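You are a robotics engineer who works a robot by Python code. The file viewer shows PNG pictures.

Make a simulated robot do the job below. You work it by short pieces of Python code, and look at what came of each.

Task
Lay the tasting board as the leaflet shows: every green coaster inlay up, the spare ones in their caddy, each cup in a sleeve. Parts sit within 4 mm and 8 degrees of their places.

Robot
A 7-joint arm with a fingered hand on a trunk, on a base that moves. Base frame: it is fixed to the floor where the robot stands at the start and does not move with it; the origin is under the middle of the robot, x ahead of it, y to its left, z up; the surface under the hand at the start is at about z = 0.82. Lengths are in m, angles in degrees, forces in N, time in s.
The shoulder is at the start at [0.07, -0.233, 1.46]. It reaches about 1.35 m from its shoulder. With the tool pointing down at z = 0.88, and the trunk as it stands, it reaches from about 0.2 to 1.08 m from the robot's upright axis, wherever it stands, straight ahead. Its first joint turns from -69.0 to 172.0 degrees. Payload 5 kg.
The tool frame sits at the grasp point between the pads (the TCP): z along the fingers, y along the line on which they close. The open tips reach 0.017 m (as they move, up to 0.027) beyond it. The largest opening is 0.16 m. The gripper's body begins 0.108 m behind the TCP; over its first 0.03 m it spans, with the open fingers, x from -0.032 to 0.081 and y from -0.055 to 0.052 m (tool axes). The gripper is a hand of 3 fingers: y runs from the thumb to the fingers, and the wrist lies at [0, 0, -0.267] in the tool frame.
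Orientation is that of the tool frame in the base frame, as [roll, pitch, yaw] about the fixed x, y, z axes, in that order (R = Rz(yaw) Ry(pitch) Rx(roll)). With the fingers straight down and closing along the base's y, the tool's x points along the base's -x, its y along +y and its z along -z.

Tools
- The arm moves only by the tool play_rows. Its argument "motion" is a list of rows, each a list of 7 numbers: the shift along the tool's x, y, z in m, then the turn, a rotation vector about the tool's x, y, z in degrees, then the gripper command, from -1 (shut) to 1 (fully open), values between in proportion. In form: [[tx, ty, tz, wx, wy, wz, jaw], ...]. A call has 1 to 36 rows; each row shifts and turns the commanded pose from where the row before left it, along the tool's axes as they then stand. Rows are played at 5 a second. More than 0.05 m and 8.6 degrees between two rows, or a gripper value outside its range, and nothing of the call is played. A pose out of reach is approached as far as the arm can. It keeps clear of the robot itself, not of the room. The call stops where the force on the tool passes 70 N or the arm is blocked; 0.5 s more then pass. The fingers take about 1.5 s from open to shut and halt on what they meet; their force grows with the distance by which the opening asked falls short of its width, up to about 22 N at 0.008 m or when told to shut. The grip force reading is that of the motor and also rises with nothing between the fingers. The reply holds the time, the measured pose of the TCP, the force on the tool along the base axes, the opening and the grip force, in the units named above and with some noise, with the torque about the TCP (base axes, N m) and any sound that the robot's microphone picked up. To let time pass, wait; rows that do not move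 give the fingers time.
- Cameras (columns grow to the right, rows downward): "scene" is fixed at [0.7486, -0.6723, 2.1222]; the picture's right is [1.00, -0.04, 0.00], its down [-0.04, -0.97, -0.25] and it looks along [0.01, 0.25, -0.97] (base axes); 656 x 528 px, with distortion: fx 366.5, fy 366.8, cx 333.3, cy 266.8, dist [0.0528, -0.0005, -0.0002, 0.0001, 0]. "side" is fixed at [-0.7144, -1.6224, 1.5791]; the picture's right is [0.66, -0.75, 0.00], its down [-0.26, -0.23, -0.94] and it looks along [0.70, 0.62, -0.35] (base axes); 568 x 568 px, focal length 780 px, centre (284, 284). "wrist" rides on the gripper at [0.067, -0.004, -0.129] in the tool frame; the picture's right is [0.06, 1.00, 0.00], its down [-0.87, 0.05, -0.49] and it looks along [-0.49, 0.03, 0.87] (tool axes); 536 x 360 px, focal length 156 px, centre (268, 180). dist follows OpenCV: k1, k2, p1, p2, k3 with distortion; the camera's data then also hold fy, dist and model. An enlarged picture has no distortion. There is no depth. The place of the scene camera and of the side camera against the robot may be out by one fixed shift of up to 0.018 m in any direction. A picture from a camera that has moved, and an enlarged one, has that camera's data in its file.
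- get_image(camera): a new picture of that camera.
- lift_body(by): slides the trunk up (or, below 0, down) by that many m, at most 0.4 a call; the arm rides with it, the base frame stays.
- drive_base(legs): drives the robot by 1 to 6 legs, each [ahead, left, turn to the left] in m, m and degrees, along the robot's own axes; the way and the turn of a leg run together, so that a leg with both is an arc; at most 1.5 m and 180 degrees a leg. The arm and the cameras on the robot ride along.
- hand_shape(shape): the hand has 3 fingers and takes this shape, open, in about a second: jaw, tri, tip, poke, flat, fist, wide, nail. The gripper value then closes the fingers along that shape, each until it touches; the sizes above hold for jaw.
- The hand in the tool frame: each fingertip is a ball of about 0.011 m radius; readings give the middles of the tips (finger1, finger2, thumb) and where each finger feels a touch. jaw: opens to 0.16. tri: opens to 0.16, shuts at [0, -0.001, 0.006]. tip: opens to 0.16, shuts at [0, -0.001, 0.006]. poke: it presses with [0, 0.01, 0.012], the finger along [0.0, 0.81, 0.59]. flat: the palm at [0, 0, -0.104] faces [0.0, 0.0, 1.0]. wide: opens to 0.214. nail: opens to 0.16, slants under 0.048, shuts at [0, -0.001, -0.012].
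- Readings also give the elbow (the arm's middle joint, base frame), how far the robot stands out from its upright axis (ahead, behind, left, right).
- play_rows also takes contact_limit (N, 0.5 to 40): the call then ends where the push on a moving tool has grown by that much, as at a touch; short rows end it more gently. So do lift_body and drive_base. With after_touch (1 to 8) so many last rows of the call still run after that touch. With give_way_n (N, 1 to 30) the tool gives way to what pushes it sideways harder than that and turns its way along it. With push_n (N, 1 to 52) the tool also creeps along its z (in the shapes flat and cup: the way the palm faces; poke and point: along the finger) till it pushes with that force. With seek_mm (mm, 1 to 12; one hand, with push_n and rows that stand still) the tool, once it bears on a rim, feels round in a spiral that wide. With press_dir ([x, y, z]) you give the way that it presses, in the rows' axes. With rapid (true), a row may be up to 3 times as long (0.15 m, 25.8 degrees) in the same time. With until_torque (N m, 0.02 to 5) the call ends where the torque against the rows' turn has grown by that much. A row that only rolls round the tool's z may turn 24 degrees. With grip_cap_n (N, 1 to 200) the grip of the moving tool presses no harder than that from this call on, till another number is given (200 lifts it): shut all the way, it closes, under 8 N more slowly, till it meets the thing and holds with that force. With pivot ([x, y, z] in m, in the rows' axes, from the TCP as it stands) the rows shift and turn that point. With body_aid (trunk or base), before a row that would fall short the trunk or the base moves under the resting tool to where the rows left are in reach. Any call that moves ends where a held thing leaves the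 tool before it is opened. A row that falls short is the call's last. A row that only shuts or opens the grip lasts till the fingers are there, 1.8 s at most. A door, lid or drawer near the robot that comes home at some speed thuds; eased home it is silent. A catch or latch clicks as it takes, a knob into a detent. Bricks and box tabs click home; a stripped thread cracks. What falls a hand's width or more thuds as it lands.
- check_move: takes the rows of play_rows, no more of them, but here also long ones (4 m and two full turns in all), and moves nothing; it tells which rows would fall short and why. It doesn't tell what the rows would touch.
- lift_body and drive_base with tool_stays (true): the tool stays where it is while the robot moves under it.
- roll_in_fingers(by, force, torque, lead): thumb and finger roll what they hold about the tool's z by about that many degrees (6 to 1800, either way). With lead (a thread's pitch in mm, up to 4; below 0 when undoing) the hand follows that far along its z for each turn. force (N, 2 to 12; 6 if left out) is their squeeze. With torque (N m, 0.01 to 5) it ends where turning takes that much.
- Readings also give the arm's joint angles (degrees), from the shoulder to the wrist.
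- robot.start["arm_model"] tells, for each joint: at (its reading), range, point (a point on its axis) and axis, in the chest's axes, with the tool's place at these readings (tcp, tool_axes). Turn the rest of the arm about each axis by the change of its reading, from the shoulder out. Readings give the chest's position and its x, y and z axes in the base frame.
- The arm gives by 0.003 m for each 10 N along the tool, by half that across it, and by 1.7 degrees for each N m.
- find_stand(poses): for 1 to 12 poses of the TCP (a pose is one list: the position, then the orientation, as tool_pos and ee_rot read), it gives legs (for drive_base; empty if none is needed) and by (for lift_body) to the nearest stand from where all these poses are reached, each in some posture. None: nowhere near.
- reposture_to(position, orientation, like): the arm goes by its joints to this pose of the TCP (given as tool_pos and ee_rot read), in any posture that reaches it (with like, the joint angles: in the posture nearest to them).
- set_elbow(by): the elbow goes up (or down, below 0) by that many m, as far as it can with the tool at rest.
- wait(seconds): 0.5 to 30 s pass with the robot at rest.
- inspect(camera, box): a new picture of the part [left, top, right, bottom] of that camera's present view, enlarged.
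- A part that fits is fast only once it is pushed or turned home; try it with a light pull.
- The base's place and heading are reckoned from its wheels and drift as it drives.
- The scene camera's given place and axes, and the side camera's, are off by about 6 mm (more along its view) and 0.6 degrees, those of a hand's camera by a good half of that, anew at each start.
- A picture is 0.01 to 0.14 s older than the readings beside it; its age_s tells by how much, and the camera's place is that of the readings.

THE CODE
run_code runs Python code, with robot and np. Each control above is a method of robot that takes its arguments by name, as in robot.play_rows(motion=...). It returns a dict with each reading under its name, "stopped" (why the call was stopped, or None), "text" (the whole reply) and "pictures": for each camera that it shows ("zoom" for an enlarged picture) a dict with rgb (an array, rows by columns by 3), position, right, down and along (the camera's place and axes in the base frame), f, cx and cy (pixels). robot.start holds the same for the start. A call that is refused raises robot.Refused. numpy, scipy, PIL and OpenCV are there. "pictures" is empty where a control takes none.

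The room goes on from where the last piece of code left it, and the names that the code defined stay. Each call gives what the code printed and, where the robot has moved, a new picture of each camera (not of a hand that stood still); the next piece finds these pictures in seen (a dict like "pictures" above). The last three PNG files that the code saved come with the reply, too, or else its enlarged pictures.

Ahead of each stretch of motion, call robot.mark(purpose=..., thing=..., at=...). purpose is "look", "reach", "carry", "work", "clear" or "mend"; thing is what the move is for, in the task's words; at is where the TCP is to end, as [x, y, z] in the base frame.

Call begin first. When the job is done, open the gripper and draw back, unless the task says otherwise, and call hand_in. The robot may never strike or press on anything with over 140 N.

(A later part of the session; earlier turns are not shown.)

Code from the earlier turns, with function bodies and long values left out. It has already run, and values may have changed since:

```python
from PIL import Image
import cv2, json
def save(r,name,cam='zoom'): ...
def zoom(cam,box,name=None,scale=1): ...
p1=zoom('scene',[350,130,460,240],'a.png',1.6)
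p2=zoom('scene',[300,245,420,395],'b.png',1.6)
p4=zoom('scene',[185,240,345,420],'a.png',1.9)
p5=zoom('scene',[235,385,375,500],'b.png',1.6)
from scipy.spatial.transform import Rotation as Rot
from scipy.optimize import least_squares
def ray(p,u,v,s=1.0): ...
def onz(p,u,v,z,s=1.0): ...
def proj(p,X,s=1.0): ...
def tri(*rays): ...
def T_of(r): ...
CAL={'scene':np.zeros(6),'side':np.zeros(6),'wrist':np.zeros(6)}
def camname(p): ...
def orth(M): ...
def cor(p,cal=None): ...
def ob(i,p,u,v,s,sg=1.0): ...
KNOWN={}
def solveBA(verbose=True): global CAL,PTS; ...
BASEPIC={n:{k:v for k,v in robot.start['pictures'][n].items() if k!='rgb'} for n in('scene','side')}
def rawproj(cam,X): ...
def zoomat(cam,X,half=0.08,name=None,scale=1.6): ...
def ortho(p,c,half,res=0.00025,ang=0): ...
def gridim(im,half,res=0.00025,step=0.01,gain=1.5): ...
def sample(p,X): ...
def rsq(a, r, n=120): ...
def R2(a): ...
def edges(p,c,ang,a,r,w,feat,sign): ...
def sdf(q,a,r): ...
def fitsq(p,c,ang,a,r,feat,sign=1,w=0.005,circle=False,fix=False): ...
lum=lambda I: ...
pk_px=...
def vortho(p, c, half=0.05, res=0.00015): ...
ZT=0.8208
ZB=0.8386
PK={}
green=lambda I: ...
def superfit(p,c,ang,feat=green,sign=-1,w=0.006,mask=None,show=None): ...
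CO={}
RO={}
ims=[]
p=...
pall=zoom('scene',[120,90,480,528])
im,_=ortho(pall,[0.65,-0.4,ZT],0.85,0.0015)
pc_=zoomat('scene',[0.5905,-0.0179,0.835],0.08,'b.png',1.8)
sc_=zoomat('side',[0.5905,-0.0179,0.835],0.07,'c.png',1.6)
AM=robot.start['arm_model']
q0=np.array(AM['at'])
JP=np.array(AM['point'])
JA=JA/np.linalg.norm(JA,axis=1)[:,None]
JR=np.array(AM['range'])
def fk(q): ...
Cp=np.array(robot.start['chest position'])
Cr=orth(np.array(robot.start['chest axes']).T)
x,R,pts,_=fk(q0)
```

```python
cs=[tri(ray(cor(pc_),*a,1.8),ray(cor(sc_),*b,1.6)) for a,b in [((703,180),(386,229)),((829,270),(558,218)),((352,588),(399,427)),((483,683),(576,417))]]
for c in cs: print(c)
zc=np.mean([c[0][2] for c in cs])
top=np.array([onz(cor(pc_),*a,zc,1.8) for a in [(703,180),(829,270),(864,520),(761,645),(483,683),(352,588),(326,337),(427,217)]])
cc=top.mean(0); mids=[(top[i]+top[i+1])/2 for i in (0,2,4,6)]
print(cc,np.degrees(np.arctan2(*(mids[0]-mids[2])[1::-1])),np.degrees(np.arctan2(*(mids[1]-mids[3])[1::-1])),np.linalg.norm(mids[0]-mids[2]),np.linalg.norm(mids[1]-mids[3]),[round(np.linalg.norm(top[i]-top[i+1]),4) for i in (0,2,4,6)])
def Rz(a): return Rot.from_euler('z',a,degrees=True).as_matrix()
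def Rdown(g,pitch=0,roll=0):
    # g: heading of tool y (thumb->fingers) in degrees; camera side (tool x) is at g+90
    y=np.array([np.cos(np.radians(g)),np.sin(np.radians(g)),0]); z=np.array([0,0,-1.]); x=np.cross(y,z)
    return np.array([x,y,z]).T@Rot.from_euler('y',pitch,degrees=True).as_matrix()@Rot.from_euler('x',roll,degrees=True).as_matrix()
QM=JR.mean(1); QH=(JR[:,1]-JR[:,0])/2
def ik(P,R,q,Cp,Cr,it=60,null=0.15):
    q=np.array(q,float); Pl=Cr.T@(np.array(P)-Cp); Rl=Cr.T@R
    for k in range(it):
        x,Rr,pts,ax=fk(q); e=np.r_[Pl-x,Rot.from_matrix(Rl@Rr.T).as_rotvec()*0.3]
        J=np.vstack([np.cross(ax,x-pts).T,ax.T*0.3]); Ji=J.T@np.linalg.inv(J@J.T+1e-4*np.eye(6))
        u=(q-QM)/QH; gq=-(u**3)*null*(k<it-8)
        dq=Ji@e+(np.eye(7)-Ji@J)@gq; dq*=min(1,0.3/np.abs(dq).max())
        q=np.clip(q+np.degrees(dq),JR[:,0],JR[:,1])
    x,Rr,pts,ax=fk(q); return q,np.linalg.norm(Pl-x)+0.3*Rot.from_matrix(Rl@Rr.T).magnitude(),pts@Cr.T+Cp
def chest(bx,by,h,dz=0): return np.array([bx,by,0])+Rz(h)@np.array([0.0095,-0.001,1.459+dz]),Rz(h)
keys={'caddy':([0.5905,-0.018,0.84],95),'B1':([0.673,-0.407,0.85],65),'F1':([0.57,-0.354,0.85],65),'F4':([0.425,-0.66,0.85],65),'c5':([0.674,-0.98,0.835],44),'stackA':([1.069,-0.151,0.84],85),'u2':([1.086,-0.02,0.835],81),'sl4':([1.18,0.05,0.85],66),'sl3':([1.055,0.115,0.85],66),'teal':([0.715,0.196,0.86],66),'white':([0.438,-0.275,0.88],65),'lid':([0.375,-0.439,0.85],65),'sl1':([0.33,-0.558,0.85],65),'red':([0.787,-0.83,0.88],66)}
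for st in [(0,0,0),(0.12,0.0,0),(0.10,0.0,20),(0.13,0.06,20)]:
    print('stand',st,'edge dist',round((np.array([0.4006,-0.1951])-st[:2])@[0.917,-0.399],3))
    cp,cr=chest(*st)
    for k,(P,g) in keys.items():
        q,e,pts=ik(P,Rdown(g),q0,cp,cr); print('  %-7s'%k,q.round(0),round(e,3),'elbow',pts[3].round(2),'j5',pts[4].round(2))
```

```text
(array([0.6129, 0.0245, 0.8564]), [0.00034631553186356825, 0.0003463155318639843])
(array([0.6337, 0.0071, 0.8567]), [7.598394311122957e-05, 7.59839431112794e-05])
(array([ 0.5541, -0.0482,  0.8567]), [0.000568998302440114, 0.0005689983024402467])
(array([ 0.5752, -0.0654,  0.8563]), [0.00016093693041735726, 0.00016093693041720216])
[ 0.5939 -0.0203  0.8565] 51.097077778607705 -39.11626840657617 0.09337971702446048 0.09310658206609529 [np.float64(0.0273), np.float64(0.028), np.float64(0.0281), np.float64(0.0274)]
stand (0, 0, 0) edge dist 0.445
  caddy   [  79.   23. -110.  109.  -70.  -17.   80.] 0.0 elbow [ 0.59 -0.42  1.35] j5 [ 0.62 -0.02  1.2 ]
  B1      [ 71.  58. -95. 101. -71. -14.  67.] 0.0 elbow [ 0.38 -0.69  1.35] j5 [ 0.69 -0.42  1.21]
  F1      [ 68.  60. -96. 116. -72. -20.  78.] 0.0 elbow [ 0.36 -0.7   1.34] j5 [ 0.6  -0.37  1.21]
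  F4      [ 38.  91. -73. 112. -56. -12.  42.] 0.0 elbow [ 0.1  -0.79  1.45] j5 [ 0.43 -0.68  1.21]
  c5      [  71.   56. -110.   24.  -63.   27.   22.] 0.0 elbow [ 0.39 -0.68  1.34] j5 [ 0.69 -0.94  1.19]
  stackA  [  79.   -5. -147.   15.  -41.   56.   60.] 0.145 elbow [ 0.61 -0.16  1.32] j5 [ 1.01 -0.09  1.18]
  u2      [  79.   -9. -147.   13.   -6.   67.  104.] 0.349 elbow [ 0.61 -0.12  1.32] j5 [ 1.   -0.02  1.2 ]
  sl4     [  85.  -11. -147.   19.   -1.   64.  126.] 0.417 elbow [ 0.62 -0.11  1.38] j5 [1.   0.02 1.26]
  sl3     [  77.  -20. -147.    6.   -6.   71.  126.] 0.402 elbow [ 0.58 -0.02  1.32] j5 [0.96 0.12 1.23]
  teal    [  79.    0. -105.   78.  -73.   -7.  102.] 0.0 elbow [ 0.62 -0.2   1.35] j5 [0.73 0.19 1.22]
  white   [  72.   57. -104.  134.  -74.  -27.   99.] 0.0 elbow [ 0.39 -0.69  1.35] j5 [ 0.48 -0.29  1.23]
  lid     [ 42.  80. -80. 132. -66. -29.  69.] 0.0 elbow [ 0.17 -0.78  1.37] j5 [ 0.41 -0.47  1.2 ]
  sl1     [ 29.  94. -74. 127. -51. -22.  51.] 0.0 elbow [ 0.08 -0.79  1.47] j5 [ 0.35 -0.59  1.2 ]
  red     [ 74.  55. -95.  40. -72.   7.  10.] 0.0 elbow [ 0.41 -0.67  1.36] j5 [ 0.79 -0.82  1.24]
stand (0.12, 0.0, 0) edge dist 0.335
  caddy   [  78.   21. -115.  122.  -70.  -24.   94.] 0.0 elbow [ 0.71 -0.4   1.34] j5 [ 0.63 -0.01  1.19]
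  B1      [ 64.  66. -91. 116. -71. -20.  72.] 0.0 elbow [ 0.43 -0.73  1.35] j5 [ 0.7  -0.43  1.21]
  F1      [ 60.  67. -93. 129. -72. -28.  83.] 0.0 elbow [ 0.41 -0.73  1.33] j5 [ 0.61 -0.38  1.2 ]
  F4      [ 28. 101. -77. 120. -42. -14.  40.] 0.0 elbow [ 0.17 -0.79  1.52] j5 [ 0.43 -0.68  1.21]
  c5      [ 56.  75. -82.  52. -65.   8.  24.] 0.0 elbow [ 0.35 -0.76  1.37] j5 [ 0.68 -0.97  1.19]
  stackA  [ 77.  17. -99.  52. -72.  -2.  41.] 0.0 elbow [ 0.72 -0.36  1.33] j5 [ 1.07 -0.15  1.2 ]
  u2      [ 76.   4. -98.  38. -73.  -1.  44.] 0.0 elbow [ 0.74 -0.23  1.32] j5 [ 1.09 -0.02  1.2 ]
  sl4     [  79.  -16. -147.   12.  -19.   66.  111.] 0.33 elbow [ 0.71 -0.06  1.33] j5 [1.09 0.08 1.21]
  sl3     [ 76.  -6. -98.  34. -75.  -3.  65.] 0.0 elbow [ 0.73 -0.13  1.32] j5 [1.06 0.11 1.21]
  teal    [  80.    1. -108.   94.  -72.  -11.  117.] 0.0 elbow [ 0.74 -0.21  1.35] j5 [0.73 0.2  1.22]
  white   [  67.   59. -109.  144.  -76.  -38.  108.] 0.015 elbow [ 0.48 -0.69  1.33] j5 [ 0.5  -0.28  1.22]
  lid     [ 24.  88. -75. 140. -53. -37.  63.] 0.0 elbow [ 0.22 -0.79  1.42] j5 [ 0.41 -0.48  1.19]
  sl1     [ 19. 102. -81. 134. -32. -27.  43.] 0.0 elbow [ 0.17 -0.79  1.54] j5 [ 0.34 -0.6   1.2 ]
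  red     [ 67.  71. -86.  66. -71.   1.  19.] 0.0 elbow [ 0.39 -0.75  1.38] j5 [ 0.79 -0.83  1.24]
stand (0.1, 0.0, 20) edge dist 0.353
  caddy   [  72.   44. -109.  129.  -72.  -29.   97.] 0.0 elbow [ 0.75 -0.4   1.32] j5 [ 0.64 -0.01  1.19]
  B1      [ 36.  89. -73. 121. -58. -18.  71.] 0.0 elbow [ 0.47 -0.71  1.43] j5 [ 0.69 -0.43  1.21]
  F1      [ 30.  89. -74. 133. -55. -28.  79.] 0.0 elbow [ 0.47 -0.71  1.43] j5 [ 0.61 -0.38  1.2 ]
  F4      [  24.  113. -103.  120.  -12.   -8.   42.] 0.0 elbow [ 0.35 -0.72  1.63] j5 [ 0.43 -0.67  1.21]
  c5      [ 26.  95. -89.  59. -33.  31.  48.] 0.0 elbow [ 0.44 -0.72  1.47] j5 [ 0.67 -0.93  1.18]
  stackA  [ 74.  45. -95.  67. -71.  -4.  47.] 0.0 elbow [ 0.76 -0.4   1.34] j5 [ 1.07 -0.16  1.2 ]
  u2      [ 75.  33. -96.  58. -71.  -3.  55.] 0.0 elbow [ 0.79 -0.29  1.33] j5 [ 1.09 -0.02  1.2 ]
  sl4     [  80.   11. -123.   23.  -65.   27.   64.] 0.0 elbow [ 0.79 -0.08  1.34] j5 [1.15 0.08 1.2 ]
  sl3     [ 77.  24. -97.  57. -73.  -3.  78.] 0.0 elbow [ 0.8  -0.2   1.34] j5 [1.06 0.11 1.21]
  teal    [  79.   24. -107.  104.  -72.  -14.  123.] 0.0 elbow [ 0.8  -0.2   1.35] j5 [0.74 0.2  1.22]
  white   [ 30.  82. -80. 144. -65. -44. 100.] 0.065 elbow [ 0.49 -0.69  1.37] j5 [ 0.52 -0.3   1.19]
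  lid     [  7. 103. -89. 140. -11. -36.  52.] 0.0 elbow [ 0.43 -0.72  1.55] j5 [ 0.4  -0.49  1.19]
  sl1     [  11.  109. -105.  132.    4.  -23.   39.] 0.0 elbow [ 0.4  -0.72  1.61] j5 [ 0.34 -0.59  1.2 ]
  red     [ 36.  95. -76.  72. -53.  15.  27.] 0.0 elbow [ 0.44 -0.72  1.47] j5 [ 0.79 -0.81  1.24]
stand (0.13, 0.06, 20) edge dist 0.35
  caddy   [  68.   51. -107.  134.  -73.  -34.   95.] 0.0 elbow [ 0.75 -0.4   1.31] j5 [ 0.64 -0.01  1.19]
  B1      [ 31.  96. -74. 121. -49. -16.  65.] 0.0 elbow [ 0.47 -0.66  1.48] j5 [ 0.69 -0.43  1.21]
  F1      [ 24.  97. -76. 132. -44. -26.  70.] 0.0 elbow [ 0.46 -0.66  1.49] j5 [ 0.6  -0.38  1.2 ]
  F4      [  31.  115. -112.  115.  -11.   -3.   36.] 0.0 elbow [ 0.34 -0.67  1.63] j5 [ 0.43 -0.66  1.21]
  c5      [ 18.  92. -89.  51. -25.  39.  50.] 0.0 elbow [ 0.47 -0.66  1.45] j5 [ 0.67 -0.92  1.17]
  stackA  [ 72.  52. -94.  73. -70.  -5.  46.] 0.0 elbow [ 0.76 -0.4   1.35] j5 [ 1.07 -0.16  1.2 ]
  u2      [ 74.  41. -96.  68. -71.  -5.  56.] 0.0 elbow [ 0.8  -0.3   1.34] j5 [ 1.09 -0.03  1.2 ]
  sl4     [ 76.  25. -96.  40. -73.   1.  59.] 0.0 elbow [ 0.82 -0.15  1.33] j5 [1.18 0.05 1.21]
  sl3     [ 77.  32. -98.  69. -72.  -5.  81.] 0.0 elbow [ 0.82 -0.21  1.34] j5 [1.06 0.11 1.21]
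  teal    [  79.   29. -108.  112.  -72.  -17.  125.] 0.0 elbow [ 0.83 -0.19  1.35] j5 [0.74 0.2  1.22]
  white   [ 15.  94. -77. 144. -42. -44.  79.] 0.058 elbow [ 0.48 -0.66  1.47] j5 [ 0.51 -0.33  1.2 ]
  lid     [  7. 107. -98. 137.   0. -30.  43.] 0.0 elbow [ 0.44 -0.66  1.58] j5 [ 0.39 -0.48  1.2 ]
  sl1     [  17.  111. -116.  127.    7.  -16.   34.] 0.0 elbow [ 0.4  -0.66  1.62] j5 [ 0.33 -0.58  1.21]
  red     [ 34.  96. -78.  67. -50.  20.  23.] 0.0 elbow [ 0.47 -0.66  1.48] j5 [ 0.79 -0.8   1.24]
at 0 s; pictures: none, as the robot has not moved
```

```python
from scipy.spatial.transform import Slerp
# items kept as scene-camera rays + height over the table, so that a better calibration updates them
ITEM={}
def put_item(k,X,ang=0.0):
    q=cor(BASEPIC['scene']); M=np.array([q['right'],q['down'],q['along']]); X=np.array(X,float)
    X2=X+0.04*np.array([np.cos(np.radians(ang)),np.sin(np.radians(ang)),0])
    ITEM[k]=(M@(X-q['position']),M@(X2-q['position']),X[2]-ZT)
def item(k):
    q=cor(BASEPIC['scene']); M=np.array([q['right'],q['down'],q['along']]); a,b,h=ITEM[k]; o=q['position']; out=[]
    for d in (M.T@a,M.T@b): out.append(o+d*(ZT+h-o[2])/d[2])
    return out[0],np.degrees(np.arctan2(*(out[1]-out[0])[1::-1]))
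for k,v in PK.items(): put_item(k,v,-25.02)
for k,(c,a) in CO.items(): put_item(k,c,a)
for k,v in RO.items(): put_item(k,v)
put_item('caddy',cc,51.0)
LAST=robot.start; JAW=1.0; LOG=[]
def jw(w): return float(np.clip(w/0.08-1,-1,1))
def brief(r):
    keys=['time_s','tool_pos','ee_rot','contact_force','torque','grip_width','finger_force','fingertips','joint angles','elbow']
    print(' | '.join('%s %s'%(k,r[k]) for k in keys if k in r)); 
    known=set(robot.start.keys())|{'pictures'}
    ex={k:v for k,v in r.items() if k not in known}
    if r.get('stopped') or ex: print('   STOP:',r.get('stopped'),ex)
def upd(r,show=True):
    global LAST; LAST=r; LOG.append({k:v for k,v in r.items() if k!='pictures'})
    if show: brief(r)
    return r
def dense(W,rad):
    W=[np.array(w,float) for w in W]; pts=[W[0]]; marks=[0]
    for i in range(1,len(W)-1):
        a,b,c=W[i-1],W[i],W[i+1]; l1,l2=np.linalg.norm(b-a),np.linalg.norm(c-b)
        r1=min(rad,l1*(0.7 if i==1 else 0.5)); r2=min(rad,l2*(0.7 if i==len(W)-2 else 0.5))
        A=b-(b-a)/max(l1,1e-9)*r1; C=b+(c-b)/max(l2,1e-9)*r2
        pts+=list(np.linspace(pts[-1],A,40)[1:]); t=np.linspace(0,1,41)[1:,None]
        pts+=list((1-t)**2*A+2*t*(1-t)*b+t*t*C); marks.append(len(pts)-21)
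    pts+=list(np.linspace(pts[-1],W[-1],60)[1:]); marks.append(len(pts)-1)
    return np.array(pts),marks
def plan(way,start=None,rad=0.06,vmax=0.042,acc=0.012,wmax=7.5,v0=0.006,v1=0.005,jaw0=None):
    """way: list of (P,R or None,jaw or None); returns absolute poses per row"""
    P,R=start or T_of(LAST); j=JAW if jaw0 is None else jaw0
    Ps=[P];Rs=[R];Js=[j]
    for w in way:
        w=list(w)+[None]*(3-len(w)); Ps.append(np.array(w[0],float)); Rs.append(Rs[-1] if w[1] is None else w[1]); Js.append(Js[-1] if w[2] is None else w[2])
    D,m=dense(Ps,rad); s=np.r_[0,np.cumsum(np.linalg.norm(np.diff(D,axis=0),axis=1)+1e-7)]
    u=np.interp(s,s[m],np.arange(len(Ps))); RR=Slerp(np.arange(len(Ps)),Rot.from_matrix(Rs))(u)
    dl=np.maximum(np.diff(s),np.degrees((RR[:-1].inv()*RR[1:]).magnitude())/wmax*vmax); L=np.r_[0,np.cumsum(dl)]
    v=np.minimum(vmax,np.minimum(np.sqrt(v0**2+2*acc*L),np.sqrt(v1**2+2*acc*(L[-1]-L))))
    t=np.r_[0,np.cumsum(dl/((v[1:]+v[:-1])/2))]; n=max(1,int(np.ceil(t[-1]))); ts=np.linspace(0,t[-1],n+1)[1:]
    uu=np.clip(np.interp(ts,t,u),0,len(Ps)-1); Rr=Slerp(np.arange(len(Ps)),Rot.from_matrix(Rs))(uu).as_matrix()
    return (P,R),[(np.array([np.interp(x,t,D[:,i]) for i in range(3)]),Rr[k],float(np.interp(uu[k],np.arange(len(Ps)),Js))) for k,x in enumerate(ts)]
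def torows(start,poses):
    P,R=start; rows=[]
    for p,r,j in poses:
        rows.append([float(x) for x in np.r_[R.T@(p-P),np.degrees(Rot.from_matrix(R.T@r).as_rotvec()),j]]); P,R=p,r
    return rows
def go(way,kw={},hold=0,**k):
    global JAW
    st,poses=plan(way,**k); rows=torows(st,poses); rows+=[[0,0,0,0,0,0,rows[-1][6]]]*hold
    for i in range(0,len(rows),36):
        r=robot.play_rows(motion=rows[i:i+36],**kw); JAW=rows[min(i+35,len(rows)-1)][6]
        upd(r,show=(i+36>=len(rows)) or bool(r['stopped']))
        if r['stopped']: break
    P,R=T_of(r); print('   rows',len(rows),'err mm',((P-poses[-1][0])*1000).round(1),'deg',np.degrees(Rot.from_matrix(R@poses[-1][1].T).as_rotvec()).round(2))
    return r
def mark(purpose,thing,at): robot.mark(purpose=purpose,thing=thing,at=[float(x) for x in at])
U=np.array([np.cos(np.radians(-23.5)),np.sin(np.radians(-23.5)),0]); V=np.array([-U[1],U[0],0]); Z=np.array([0,0,1.])
TC=onz(cor(pall),*proj(cor(pall),[0.65+(216-566)*0.0015,-0.4-(852-566)*0.0015,ZT]),ZT); print('corner',TC)
def Rhor(d,thumb_down=True):
    z=np.array(d,float); y=Z if thumb_down else -Z; return np.array([np.cross(y,z),y,z]).T
for st in [(0.10,0.077,10),(0.11,0.08,5),(0.10,0.06,12)]:
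    print('stand',st,'edge dist',round((np.array([0.4006,-0.1951])-st[:2])@[0.917,-0.399],3))
    cp,cr=chest(*st)
    for k in ('B1','c5','sl4','white','lid','F4'):
        P,g=keys[k]; q,e,pts=ik(P,Rdown(g),q0,cp,cr); print('  %-7s'%k,q.round(0),round(e,3),'elbow',pts[3].round(2),'j5',pts[4].round(2))
    for v in (0.09,0.21):
        P=TC+V*v; q,e,pts=ik(P+0.01*Z,Rdown(66.5),q,cp,cr); print('  edge top',q.round(0),round(e,3),pts[3].round(2))
        for a in np.linspace(0,-90,7)[1:]: q,e,pts=ik(P+0.01*Z,Rdown(66.5,a),q,cp,cr,it=25)
        print('  edge hor',q.round(0),round(e,3),pts[3].round(2),pts[4].round(2),Rdown(66.5,a)[:,2])
```

```text
corner [ 0.125  -0.829   0.8208]
stand (0.1, 0.077, 10) edge dist 0.384
  B1      [ 47.  83. -77. 114. -64. -16.  62.] 0.0 elbow [ 0.39 -0.67  1.39] j5 [ 0.69 -0.43  1.21]
  c5      [ 53.  75. -96.  28. -59.  31.  18.] 0.0 elbow [ 0.44 -0.64  1.35] j5 [ 0.7  -0.94  1.18]
  sl4     [  81.    1. -147.   21.  -50.   47.   77.] 0.007 elbow [ 0.75 -0.03  1.34] j5 [1.13 0.09 1.18]
  white   [ 34.  84. -78. 144. -65. -37.  85.] 0.0 elbow [ 0.37 -0.68  1.39] j5 [ 0.49 -0.3   1.22]
  lid     [ 17. 104. -84. 135. -26. -28.  50.] 0.0 elbow [ 0.28 -0.69  1.55] j5 [ 0.39 -0.48  1.2 ]
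  F4      [ 28. 109. -91. 112. -27.  -3.  36.] 0.0 elbow [ 0.24 -0.69  1.59] j5 [ 0.43 -0.67  1.21]
  edge top [ -15.  106. -100.  106.   25.    1.   31.] 0.0 [ 0.33 -0.68  1.58]
  edge hor [-66.  22.  14.  77.  63.  38. -10.] 0.052 [-0.2  -0.43  1.21] [-0.09 -0.55  0.82] [ 0.9171 -0.3987 -0.    ]
  edge top [-66.  25.  62. 115. -84. -27.  -3.] 0.002 [-0.18 -0.48  1.24]
  edge hor [-43. -15.  75.  94. -40.  40. -74.] 0.0 [-0.17 -0.1   1.05] [-0.09 -0.49  0.89] [ 0.9171 -0.3987 -0.    ]
stand (0.11, 0.08, 5) edge dist 0.376
  B1      [ 53.  77. -81. 113. -68. -17.  61.] 0.0 elbow [ 0.38 -0.67  1.37] j5 [ 0.69 -0.43  1.21]
  c5      [  61.   70. -101.   26.  -61.   29.   16.] 0.0 elbow [ 0.44 -0.64  1.34] j5 [ 0.7  -0.94  1.18]
  sl4     [  79.   -6. -147.   16.  -46.   53.   81.] 0.102 elbow [ 0.73 -0.02  1.33] j5 [1.12 0.11 1.19]
  white   [ 43.  79. -84. 143. -70. -36.  87.] 0.0 elbow [ 0.35 -0.68  1.36] j5 [ 0.49 -0.3   1.22]
  lid     [ 19. 100. -80. 135. -34. -28.  50.] 0.0 elbow [ 0.23 -0.7   1.53] j5 [ 0.39 -0.48  1.2 ]
  F4      [ 28. 106. -85. 112. -33.  -5.  35.] 0.0 elbow [ 0.2  -0.7   1.57] j5 [ 0.43 -0.67  1.21]
  edge top [-11. 108. -96. 107.  15.   2.  27.] 0.0 [ 0.27 -0.69  1.6 ]
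  edge hor [-66.  27.  10.  78.  64.  36. -10.] 0.041 [-0.21 -0.45  1.22] [-0.1  -0.56  0.83] [ 0.9171 -0.3987 -0.    ]
  edge top [-66.  31.  58. 116. -82. -27.  -1.] 0.001 [-0.19 -0.49  1.25]
  edge hor [-43. -12.  71.  95. -40.  40. -75.] 0.0 [-0.18 -0.1   1.04] [-0.1  -0.49  0.89] [ 0.9171 -0.3987 -0.    ]
stand (0.1, 0.06, 12) edge dist 0.377
  B1      [ 44.  84. -76. 115. -63. -16.  64.] 0.0 elbow [ 0.41 -0.68  1.4 ] j5 [ 0.69 -0.43  1.21]
  c5      [ 43.  81. -84.  36. -58.  27.  21.] 0.0 elbow [ 0.42 -0.67  1.37] j5 [ 0.69 -0.94  1.19]
  sl4     [  81.    3. -144.   22.  -53.   44.   75.] 0.0 elbow [ 0.76 -0.04  1.35] j5 [1.13 0.09 1.18]
  white   [ 33.  84. -78. 144. -65. -39.  88.] 0.013 elbow [ 0.39 -0.68  1.38] j5 [ 0.49 -0.3   1.22]
  lid     [ 15. 104. -85. 136. -23. -30.  50.] 0.0 elbow [ 0.31 -0.7   1.56] j5 [ 0.4  -0.48  1.2 ]
  F4      [ 27. 110. -94. 114. -24.  -4.  37.] 0.0 elbow [ 0.26 -0.7   1.6 ] j5 [ 0.43 -0.67  1.21]
  edge top [ -18.  105. -102.  107.   29.   -1.   32.] 0.0 [ 0.36 -0.69  1.56]
  edge hor [-66.  18.  15.  79.  62.  39. -11.] 0.064 [-0.2  -0.43  1.21] [-0.09 -0.55  0.82] [ 0.9171 -0.3987 -0.    ]
  edge top [-66.  21.  63. 116. -84. -28.  -3.] 0.006 [-0.18 -0.48  1.23]
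  edge hor [-43. -17.  76.  95. -40.  41. -75.] 0.0 [-0.17 -0.1   1.05] [-0.09 -0.49  0.89] [ 0.9171 -0.3987 -0.    ]
at 0 s; pictures: none, as the robot has not moved
```

```python
rng=np.random.default_rng(0)
def allsol(P,R,cp,cr,n=14):
    S=[]
    for k in range(n):
        q,e,pts=ik(P,R,QM+QH*rng.uniform(-0.8,0.8,7),cp,cr,it=70)
        if e<0.002 and not any(np.abs(q-s[0]).max()<25 for s in S): S.append((q,pts))
    return S
for st in [(0.10,0.07,11,0),(0.10,0.07,11,-0.2),(0.08,0.08,-23,0)]:
    cp,cr=chest(*st); print('stand',st)
    for v in (0.1,0.25,1.15):
        P=TC+V*v-U*0.014+0.004*Z
        for q,pts in allsol(P,Rhor(U),cp,cr): print('  v',v,q.round(0),'elbow',pts[3].round(2),'j5',pts[4].round(2),'margin',(QH-np.abs(q-QM))[:6].min().round(0))
```

```text
stand (0.1, 0.07, 11, 0)
  v 0.1 [-44.  -7.  79.  81. -45.  46.  14.] elbow [-0.17 -0.19  1.05] j5 [-0.15 -0.58  0.89] margin 16.0
  v 0.25 [-65.  -5.  34.  98.  18.  44.  42.] elbow [-0.27 -0.21  1.19] j5 [-0.08 -0.42  0.87] margin 1.0
  v 0.25 [-41. -20.  77.  96. -44.  40.  12.] elbow [-0.15 -0.06  1.04] j5 [-0.09 -0.45  0.88] margin 3.0
  v 1.15 [-24. -22. -38.  86.  68.  33.  -2.] elbow [-0.01  0.05  0.98] j5 [0.25 0.37 0.88] margin 1.0
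stand (0.1, 0.07, 11, -0.2)
  v 0.1 [-47. -12.  93. 103. -47.  36.  32.] elbow [-0.2  -0.14  0.88] j5 [-0.15 -0.57  0.87] margin 11.0
  v 1.15 [-26. -20. -51. 110.  69.  27. -26.] elbow [-0.03  0.03  0.79] j5 [0.24 0.35 0.86] margin 3.0
stand (0.08, 0.08, -23, 0)
  v 0.1 [-42.  19.  38.  92. -20.  37.  26.] elbow [-0.32 -0.22  1.05] j5 [-0.15 -0.57  0.88] margin 24.0
  v 0.1 [-51.  53.  -8.  89.  54.  28.  66.] elbow [-0.34 -0.48  1.22] j5 [-0.15 -0.56  0.84] margin 15.0
  v 0.25 [148. 116. 129.  99.  78.  11.  58.] elbow [-0.25 -0.56  1.22] j5 [-0.11 -0.44  0.83] margin 6.0
  v 0.25 [-42.   6.  36. 104. -25.  29.  17.] elbow [-0.3  -0.1   1.03] j5 [-0.1  -0.44  0.87] margin 24.0
  v 0.25 [-52.  28.  11. 104.  17.  30.  35.] elbow [-0.39 -0.27  1.13] j5 [-0.1  -0.43  0.86] margin 14.0
  v 0.25 [-43.  58. -32. 101.  67.  17.  55.] elbow [-0.3  -0.52  1.21] j5 [-0.11 -0.43  0.84] margin 17.0
  v 1.15 [-28. -17. -56.  80.  52.  33. -11.] elbow [-0.08  0.11  0.98] j5 [0.25 0.36 0.88] margin 6.0
at 0 s; pictures: none, as the robot has not moved
```

```python
import time
mark('reach','caddy',robot.start['tool_pos'])
r=upd(robot.drive_base(legs=[[0.114,0.0645,13]],tool_stays=True))
print(r['text'])
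h1b=zoom('side',[135,105,230,200],'a.png',1.8)
```

```text
time_s 3.1 | tool_pos [0.7963, 0.0855, 1.0572] | ee_rot [179.7, 0.0, -179.5] | contact_force [-0.6, -0.1, -0.4] | torque [0.01, 0.01, 0.04] | grip_width 0.1597 | finger_force 0.1 | fingertips [[0.0143, 0.0903, 0.0068], [-0.0149, 0.0901, 0.0059], [-0.0002, -0.0922, 0.0051]] | joint angles [106.7, 34.3, -118.2, 116.1, -67.3, 4.1, 92.1] | elbow [0.7497, -0.3068, 1.5844]
time_s: 3.1
tool_pos: [0.7963, 0.0855, 1.0572]
ee_rot: [179.7, 0.0, -179.5]
contact_force: [-0.6, -0.1, -0.4]
torque: [0.01, 0.01, 0.04]
grip_width: 0.1597
finger_force: 0.1
shape: jaw
fingertips: [[0.0143, 0.0903, 0.0068], [-0.0149, 0.0901, 0.0059], [-0.0002, -0.0922, 0.0051]]
joint angles: [106.7, 34.3, -118.2, 116.1, -67.3, 4.1, 92.1]
elbow: [0.7497, -0.3068, 1.5844]
trunk travel left (down, up): [-0.85, 0.09]
robot x, y, heading: [0.1064, 0.08, 13.3]
stands out: [0.728, 0.28, 0.28, 0.621]
chest position: [0.1147, 0.0734, 1.4602]
chest axes: [[0.9725, 0.2326, -0.0051], [-0.2326, 0.9726, 0.0032], [0.0057, -0.002, 1.0]]
at 3 s; pictures: scene, wrist, side, a.png
```

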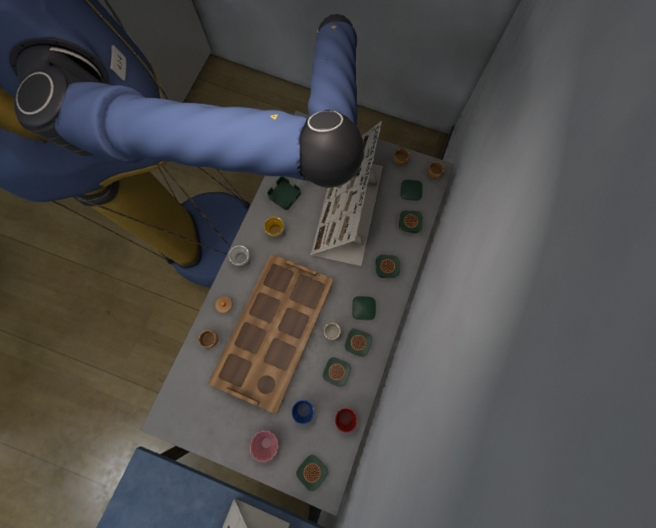

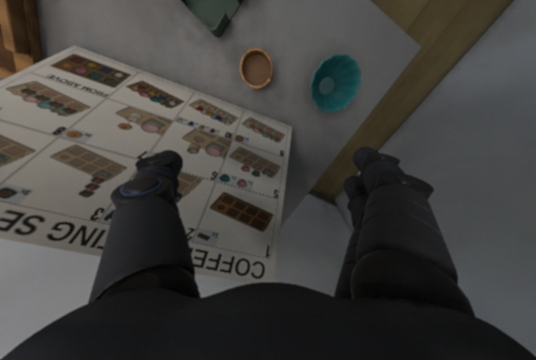

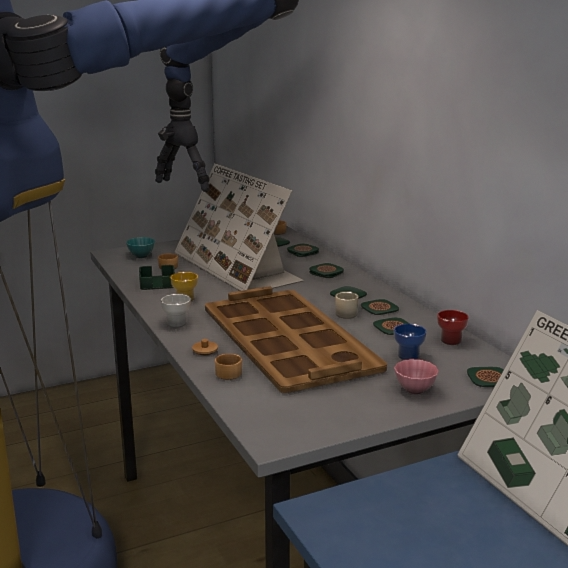

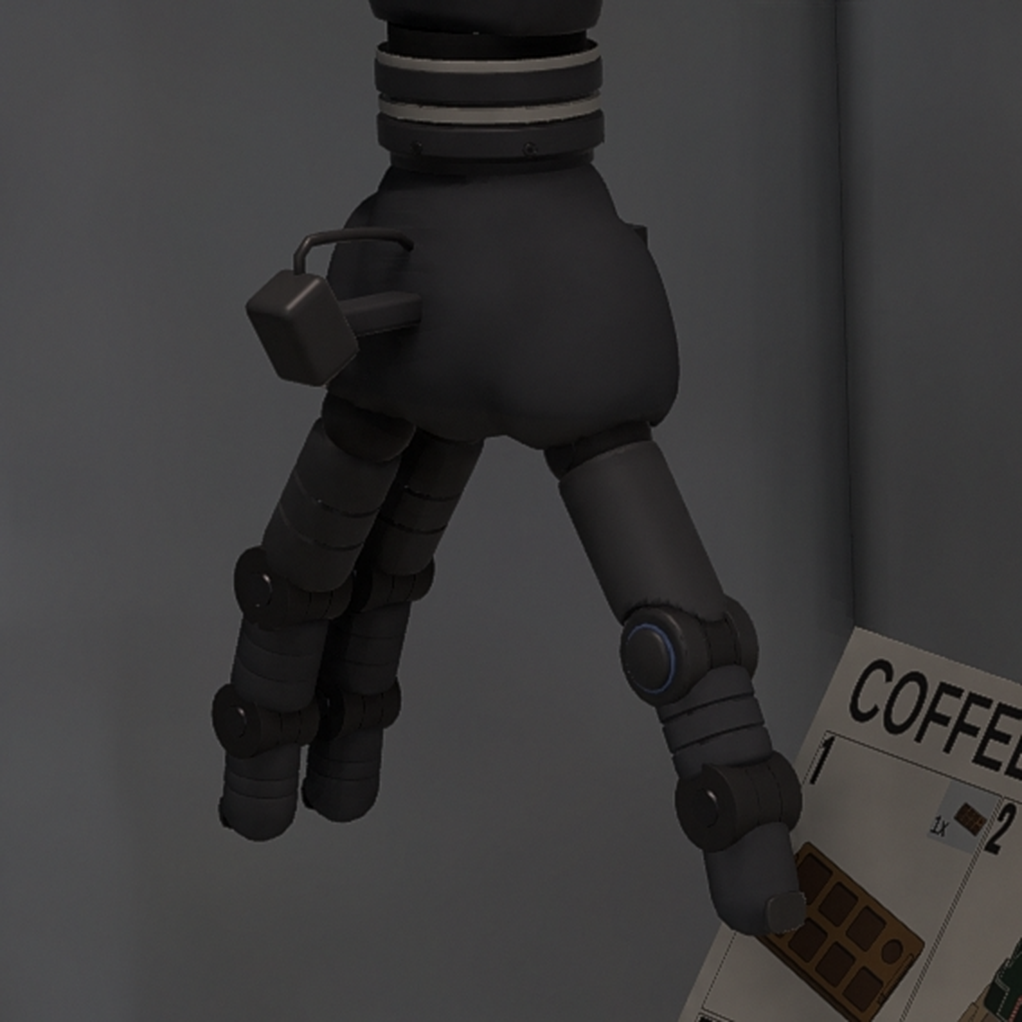

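```python
EPOCH=1; DR={0:np.zeros(3),1:np.zeros(3)}; DC=np.array([0.6,-0.4,0])
def Dtf(d):
    R=Rot.from_euler('z',d[2]).as_matrix(); return R,DC-R@DC+np.array([d[0],d[1],0])
def T_raw(r): return np.array(r['tool_pos']),Rot.from_euler('xyz',r['ee_rot'],degrees=True).as_matrix()
def T_of(r):
    P,R=T_raw(r); A,t=Dtf(DR[EPOCH]); return A@P+t,A@R
def cor(p,cal=None,dr=None):
    cal=cal or CAL; dr=dr or DR; n=camname(p); c=cal[n]
    M=orth(np.array([p['right'],p['down'],p['along']])); q=dict(p); pos=np.array(p['position'])+M.T@c[:3]
    M2=Rot.from_rotvec(c[3:]).as_matrix().T@M
    if n=='wrist':
        A,t=Dtf(dr[p.get('epoch',0)]); pos=A@pos+t; M2=M2@A.T
    q['position']=pos; q['right'],q['down'],q['along']=M2; return q
def zoom(cam,box,name=None,scale=1):
    r=robot.inspect(camera=cam,box=[int(b) for b in box]); p=r['pictures']['zoom']; p['epoch']=EPOCH
    if name:
        im=Image.fromarray(p['rgb']); im.resize((int(im.width*scale),int(im.height*scale)),Image.LANCZOS).save(name)
    return p
KNOWN={k:(v[0],v[1],0) for k,v in KNOWN.items()}
R_=LAST; P_,Rr_=T_raw(R_)
for n,t,uv in zip(['f1_1','f2_1','th_1'],R_['fingertips'],[(260,805),(341,786),(752,895)]):
    KNOWN[n]=(P_+Rr_@np.array(t),1.0,1); ob(n,h1b,*uv,1.8)
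def wzoomat(X,half=0.08,name=None,scale=1.6):
    p=robot.get_image(camera='wrist')['pictures']['wrist']; p['epoch']=EPOCH; q=cor(p); X=np.array(X,float)
    uv=proj(q,X+half*np.array([[1,1,0],[1,-1,0],[-1,1,0],[-1,-1,0]])); lo=np.maximum(uv.min(0),0); hi=np.minimum(uv.max(0)+1,[536,360])
    return zoom('wrist',[lo[0],lo[1],hi[0],hi[1]],name,scale)
cad,ca=item('caddy'); g=ca+45; Rg=Rdown(g)
Pg=np.array([cad[0],cad[1],ZT+0.028])-0.0034*Rg[:,1]
mark('reach','caddy',Pg)
r=go([(Pg+[0.02,0.01,0.13],Rg,jw(0.152)),(Pg+[0,0,0.045],Rg)],rad=0.08)
ps=zoomat('side',Pg+[0,0,0.03],0.12,'a.png',1.8); pw=wzoomat(cad,0.12,'b.png',2.0); pt=zoomat('scene',cad,0.15,'c.png',1.3)
```

```text
time_s 6.2 | tool_pos [0.5944, -0.0238, 0.8946] | ee_rot [-179.9, 0.1, -174.0] | contact_force [0.4, -0.3, 0.4] | torque [0.02, -0.02, -0.01] | grip_width 0.1495 | finger_force 0.1 | fingertips [[0.0151, 0.0871, 0.0057], [-0.0149, 0.0872, 0.0066], [0.0, -0.0886, 0.004]] | joint angles [89.5, 42.6, -124.2, 134.8, -64.5, -24.2, 94.2] | elbow [0.7327, -0.3813, 1.4341]
   STOP: None {"joints allow a turn about the tool's z of": [80.0, -260.0]}
   rows 10 err mm [ 0.2 -0.1  0.8] deg [-0.09 -0.11 -0.  ]
at 6 s; pictures: scene, wrist, side, a.png, b.png, c.png
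```

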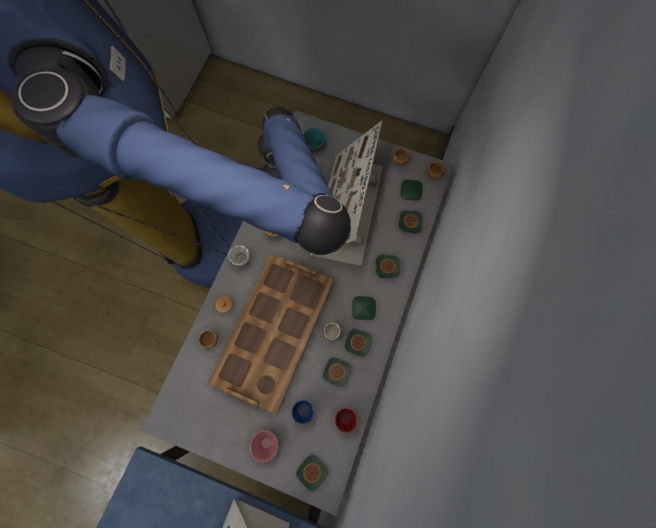

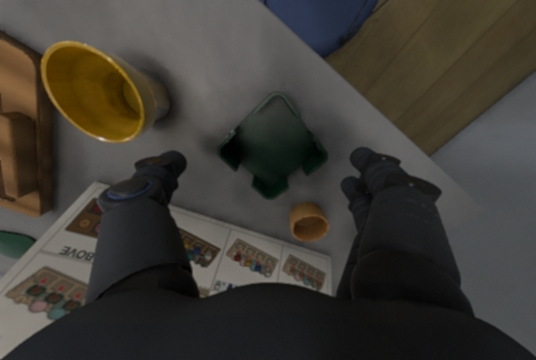

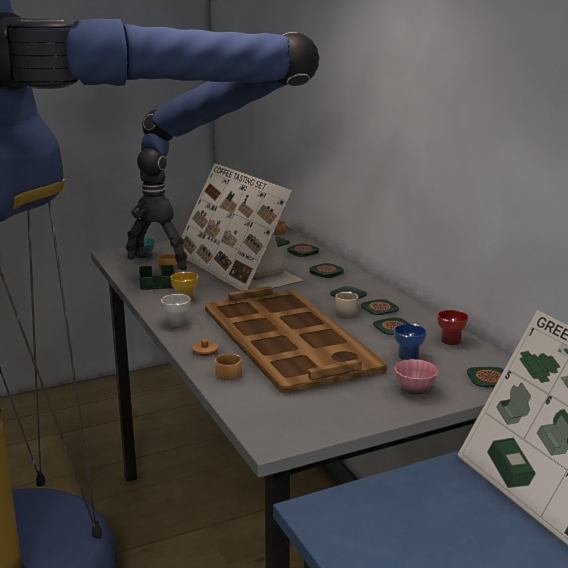

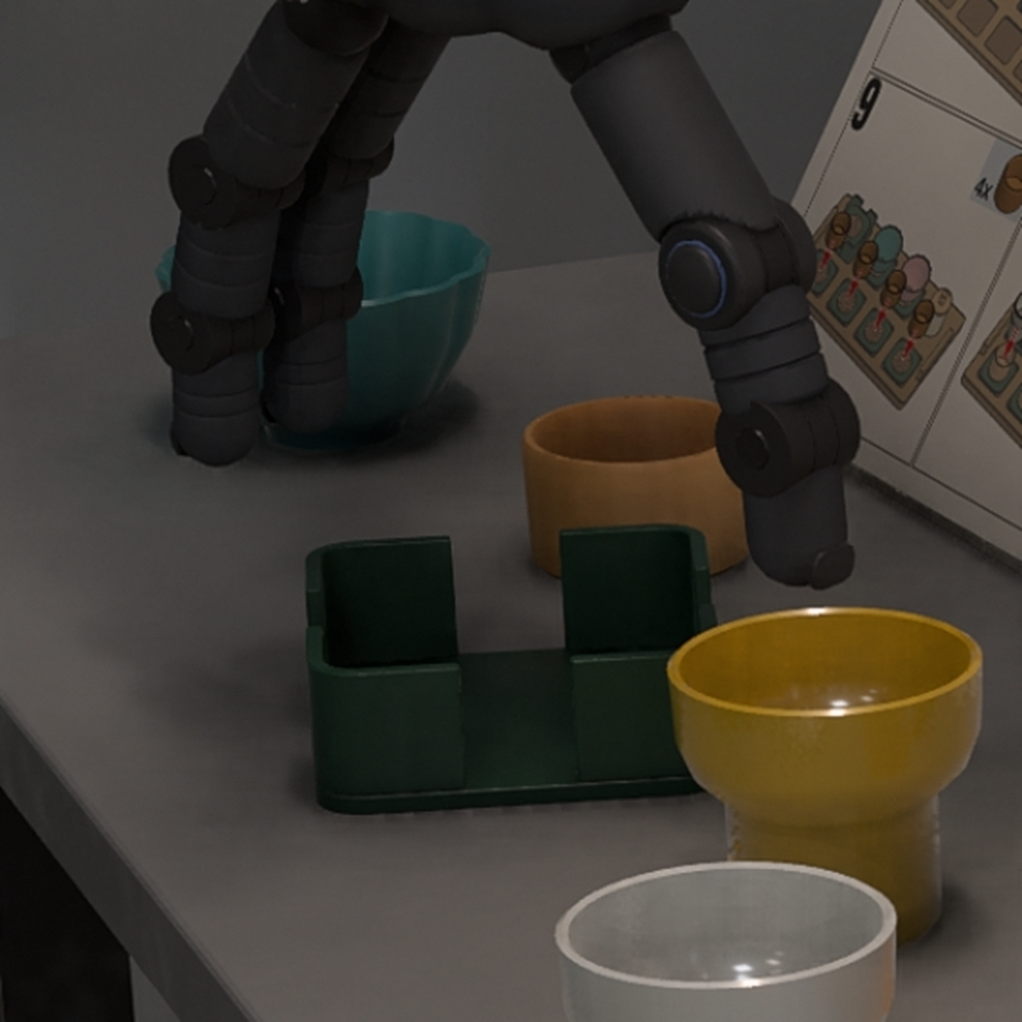

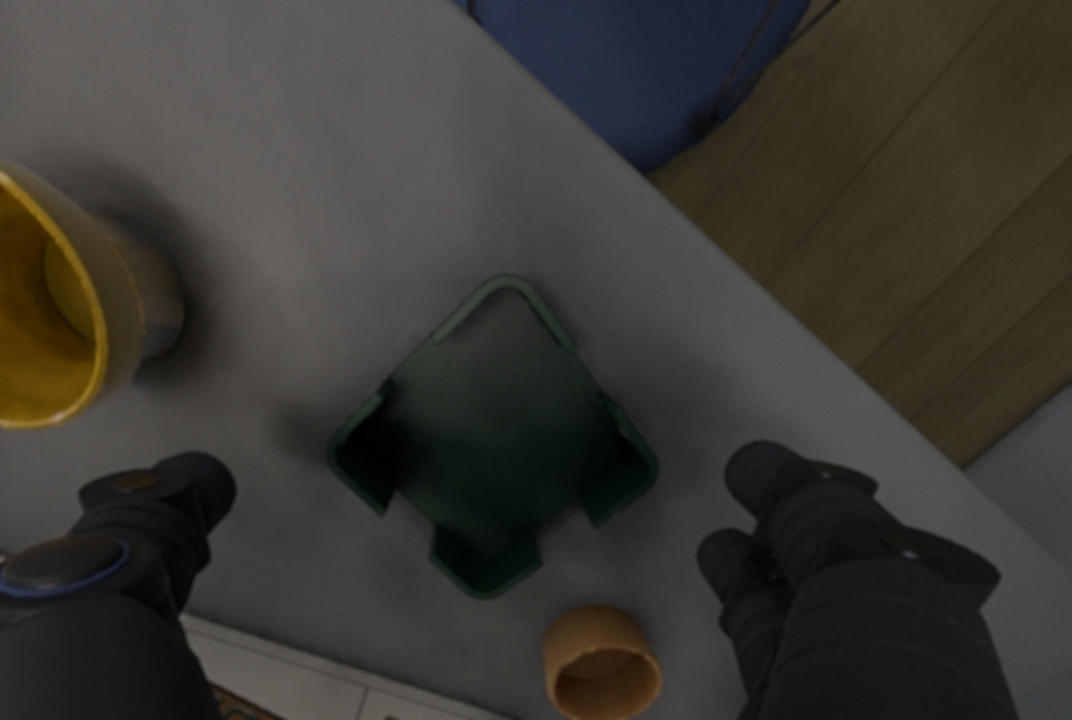

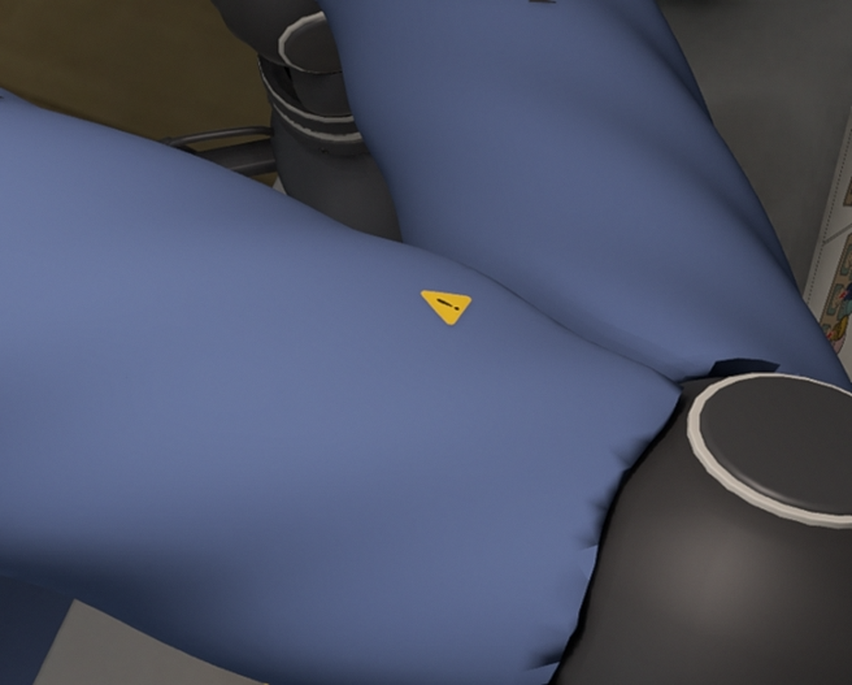

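```python
from scipy.ndimage import gaussian_filter1d
RB=[0.0100,0.0100,0.0110]
def ballfit(p,X,rad,dirs,span=70,w=0.005,free=False):
    q=cor(p); d=X-q['position']; dist=np.linalg.norm(d); d/=dist
    e1=dirs-d*(dirs@d); e1/=np.linalg.norm(e1); e2=np.cross(d,e1); c=np.zeros(2); rr=rad*dist/np.sqrt(dist**2-rad**2)
    for ww in (w,0.002,0.0012):
        th=np.radians(np.linspace(-span,span,41)); N=np.stack([np.cos(th),np.sin(th)],1); t=np.arange(-ww,ww+1e-9,0.0001)
        XY=c+N[:,None]*(rr+t)[None,:,None]; I=sample(p,X+XY[...,:1]*e1+XY[...,1:]*e2)
        G=gaussian_filter1d(np.log(I+6),3,axis=1,order=1,mode='nearest'); g=np.linalg.norm(G,axis=-1)*np.where(G.sum(-1)>0,1,0.4)
        E=XY[np.arange(len(th)),g.argmax(1)]
        s=least_squares(lambda x:np.linalg.norm(E-x[:2],axis=1)-(x[2] if free else rr),[c[0],c[1],rr],loss='cauchy',f_scale=0.0002,x_scale=0.01); c=s.x[:2]
        if free: rr=s.x[2]
    return X+c[0]*e1+c[1]*e2,rr,np.median(np.abs(s.fun))*1000,X+E[:,:1]*e1+E[:,1:]*e2
def state(n=4):
    rs=[robot.get_image(camera='wrist') for _ in range(n)]
    return rs
rs=state(); print(rs[0].keys())
def draw(p,pts_list,s=2,gain=1.8):
    im=cv2.resize(np.clip(p['rgb']*float(gain),0,255).astype(np.uint8),None,fx=s,fy=s,interpolation=cv2.INTER_CUBIC); q=cor(p)
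    for pts,col in pts_list:
        for u,v in proj(q,pts,s).reshape(-1,2):
            if abs(u)<1e4 and abs(v)<1e4: cv2.circle(im,(int(u*16),int(v*16)),16,col,-1,cv2.LINE_AA,4)
    return im
def outline(c,ang,a,r,z=None):
    P,_=rsq(a,r); P=P@R2(ang).T+np.array(c)[:2]; return np.c_[P,np.full(len(P),c[2] if z is None else z)]
P,R=T_of(LAST); ov={0:[],1:[]}
for i,t in enumerate(LAST['fingertips']):
    X=P+R@np.array(t); inward=-np.sign(t[1])*R[:,1]
    for j,(p,dirs) in enumerate([(ps,R[:,2]+0.7*inward),(pw,R[:,2]+0.7*inward)]):
        Y,rr,e,E=ballfit(p,X,RB[i],dirs,free=True); print(i,camname(p),((Y-X)*1000).round(1),round(rr*1000,1),round(e,2)); ov[j].append((E,(0,255,255)))
Image.fromarray(draw(ps,ov[0])).save('a.png'); Image.fromarray(draw(pw,ov[1]+[(outline(cad,ca,0.0484,0.012),(255,255,0))])).save('b.png')
```

```text
dict_keys(['stopped', 'text', 'taken', 'pictures'])
0 side [ 2.2 -0.9  1.8] 12.4 0.24
0 wrist [-0.5 -1.4 -1.2] 10.1 0.02
1 side [ 1.3 -2.6 -3.8] 9.8 0.3
1 wrist [ 0.4 -1.2 -0.7] 10.0 0.09
2 side [ 2.8 -2.   1.1] 13.8 0.17
2 wrist [-0.9 -1.   0.1] 11.6 0.09
at 6 s; pictures: a.png, b.png
```

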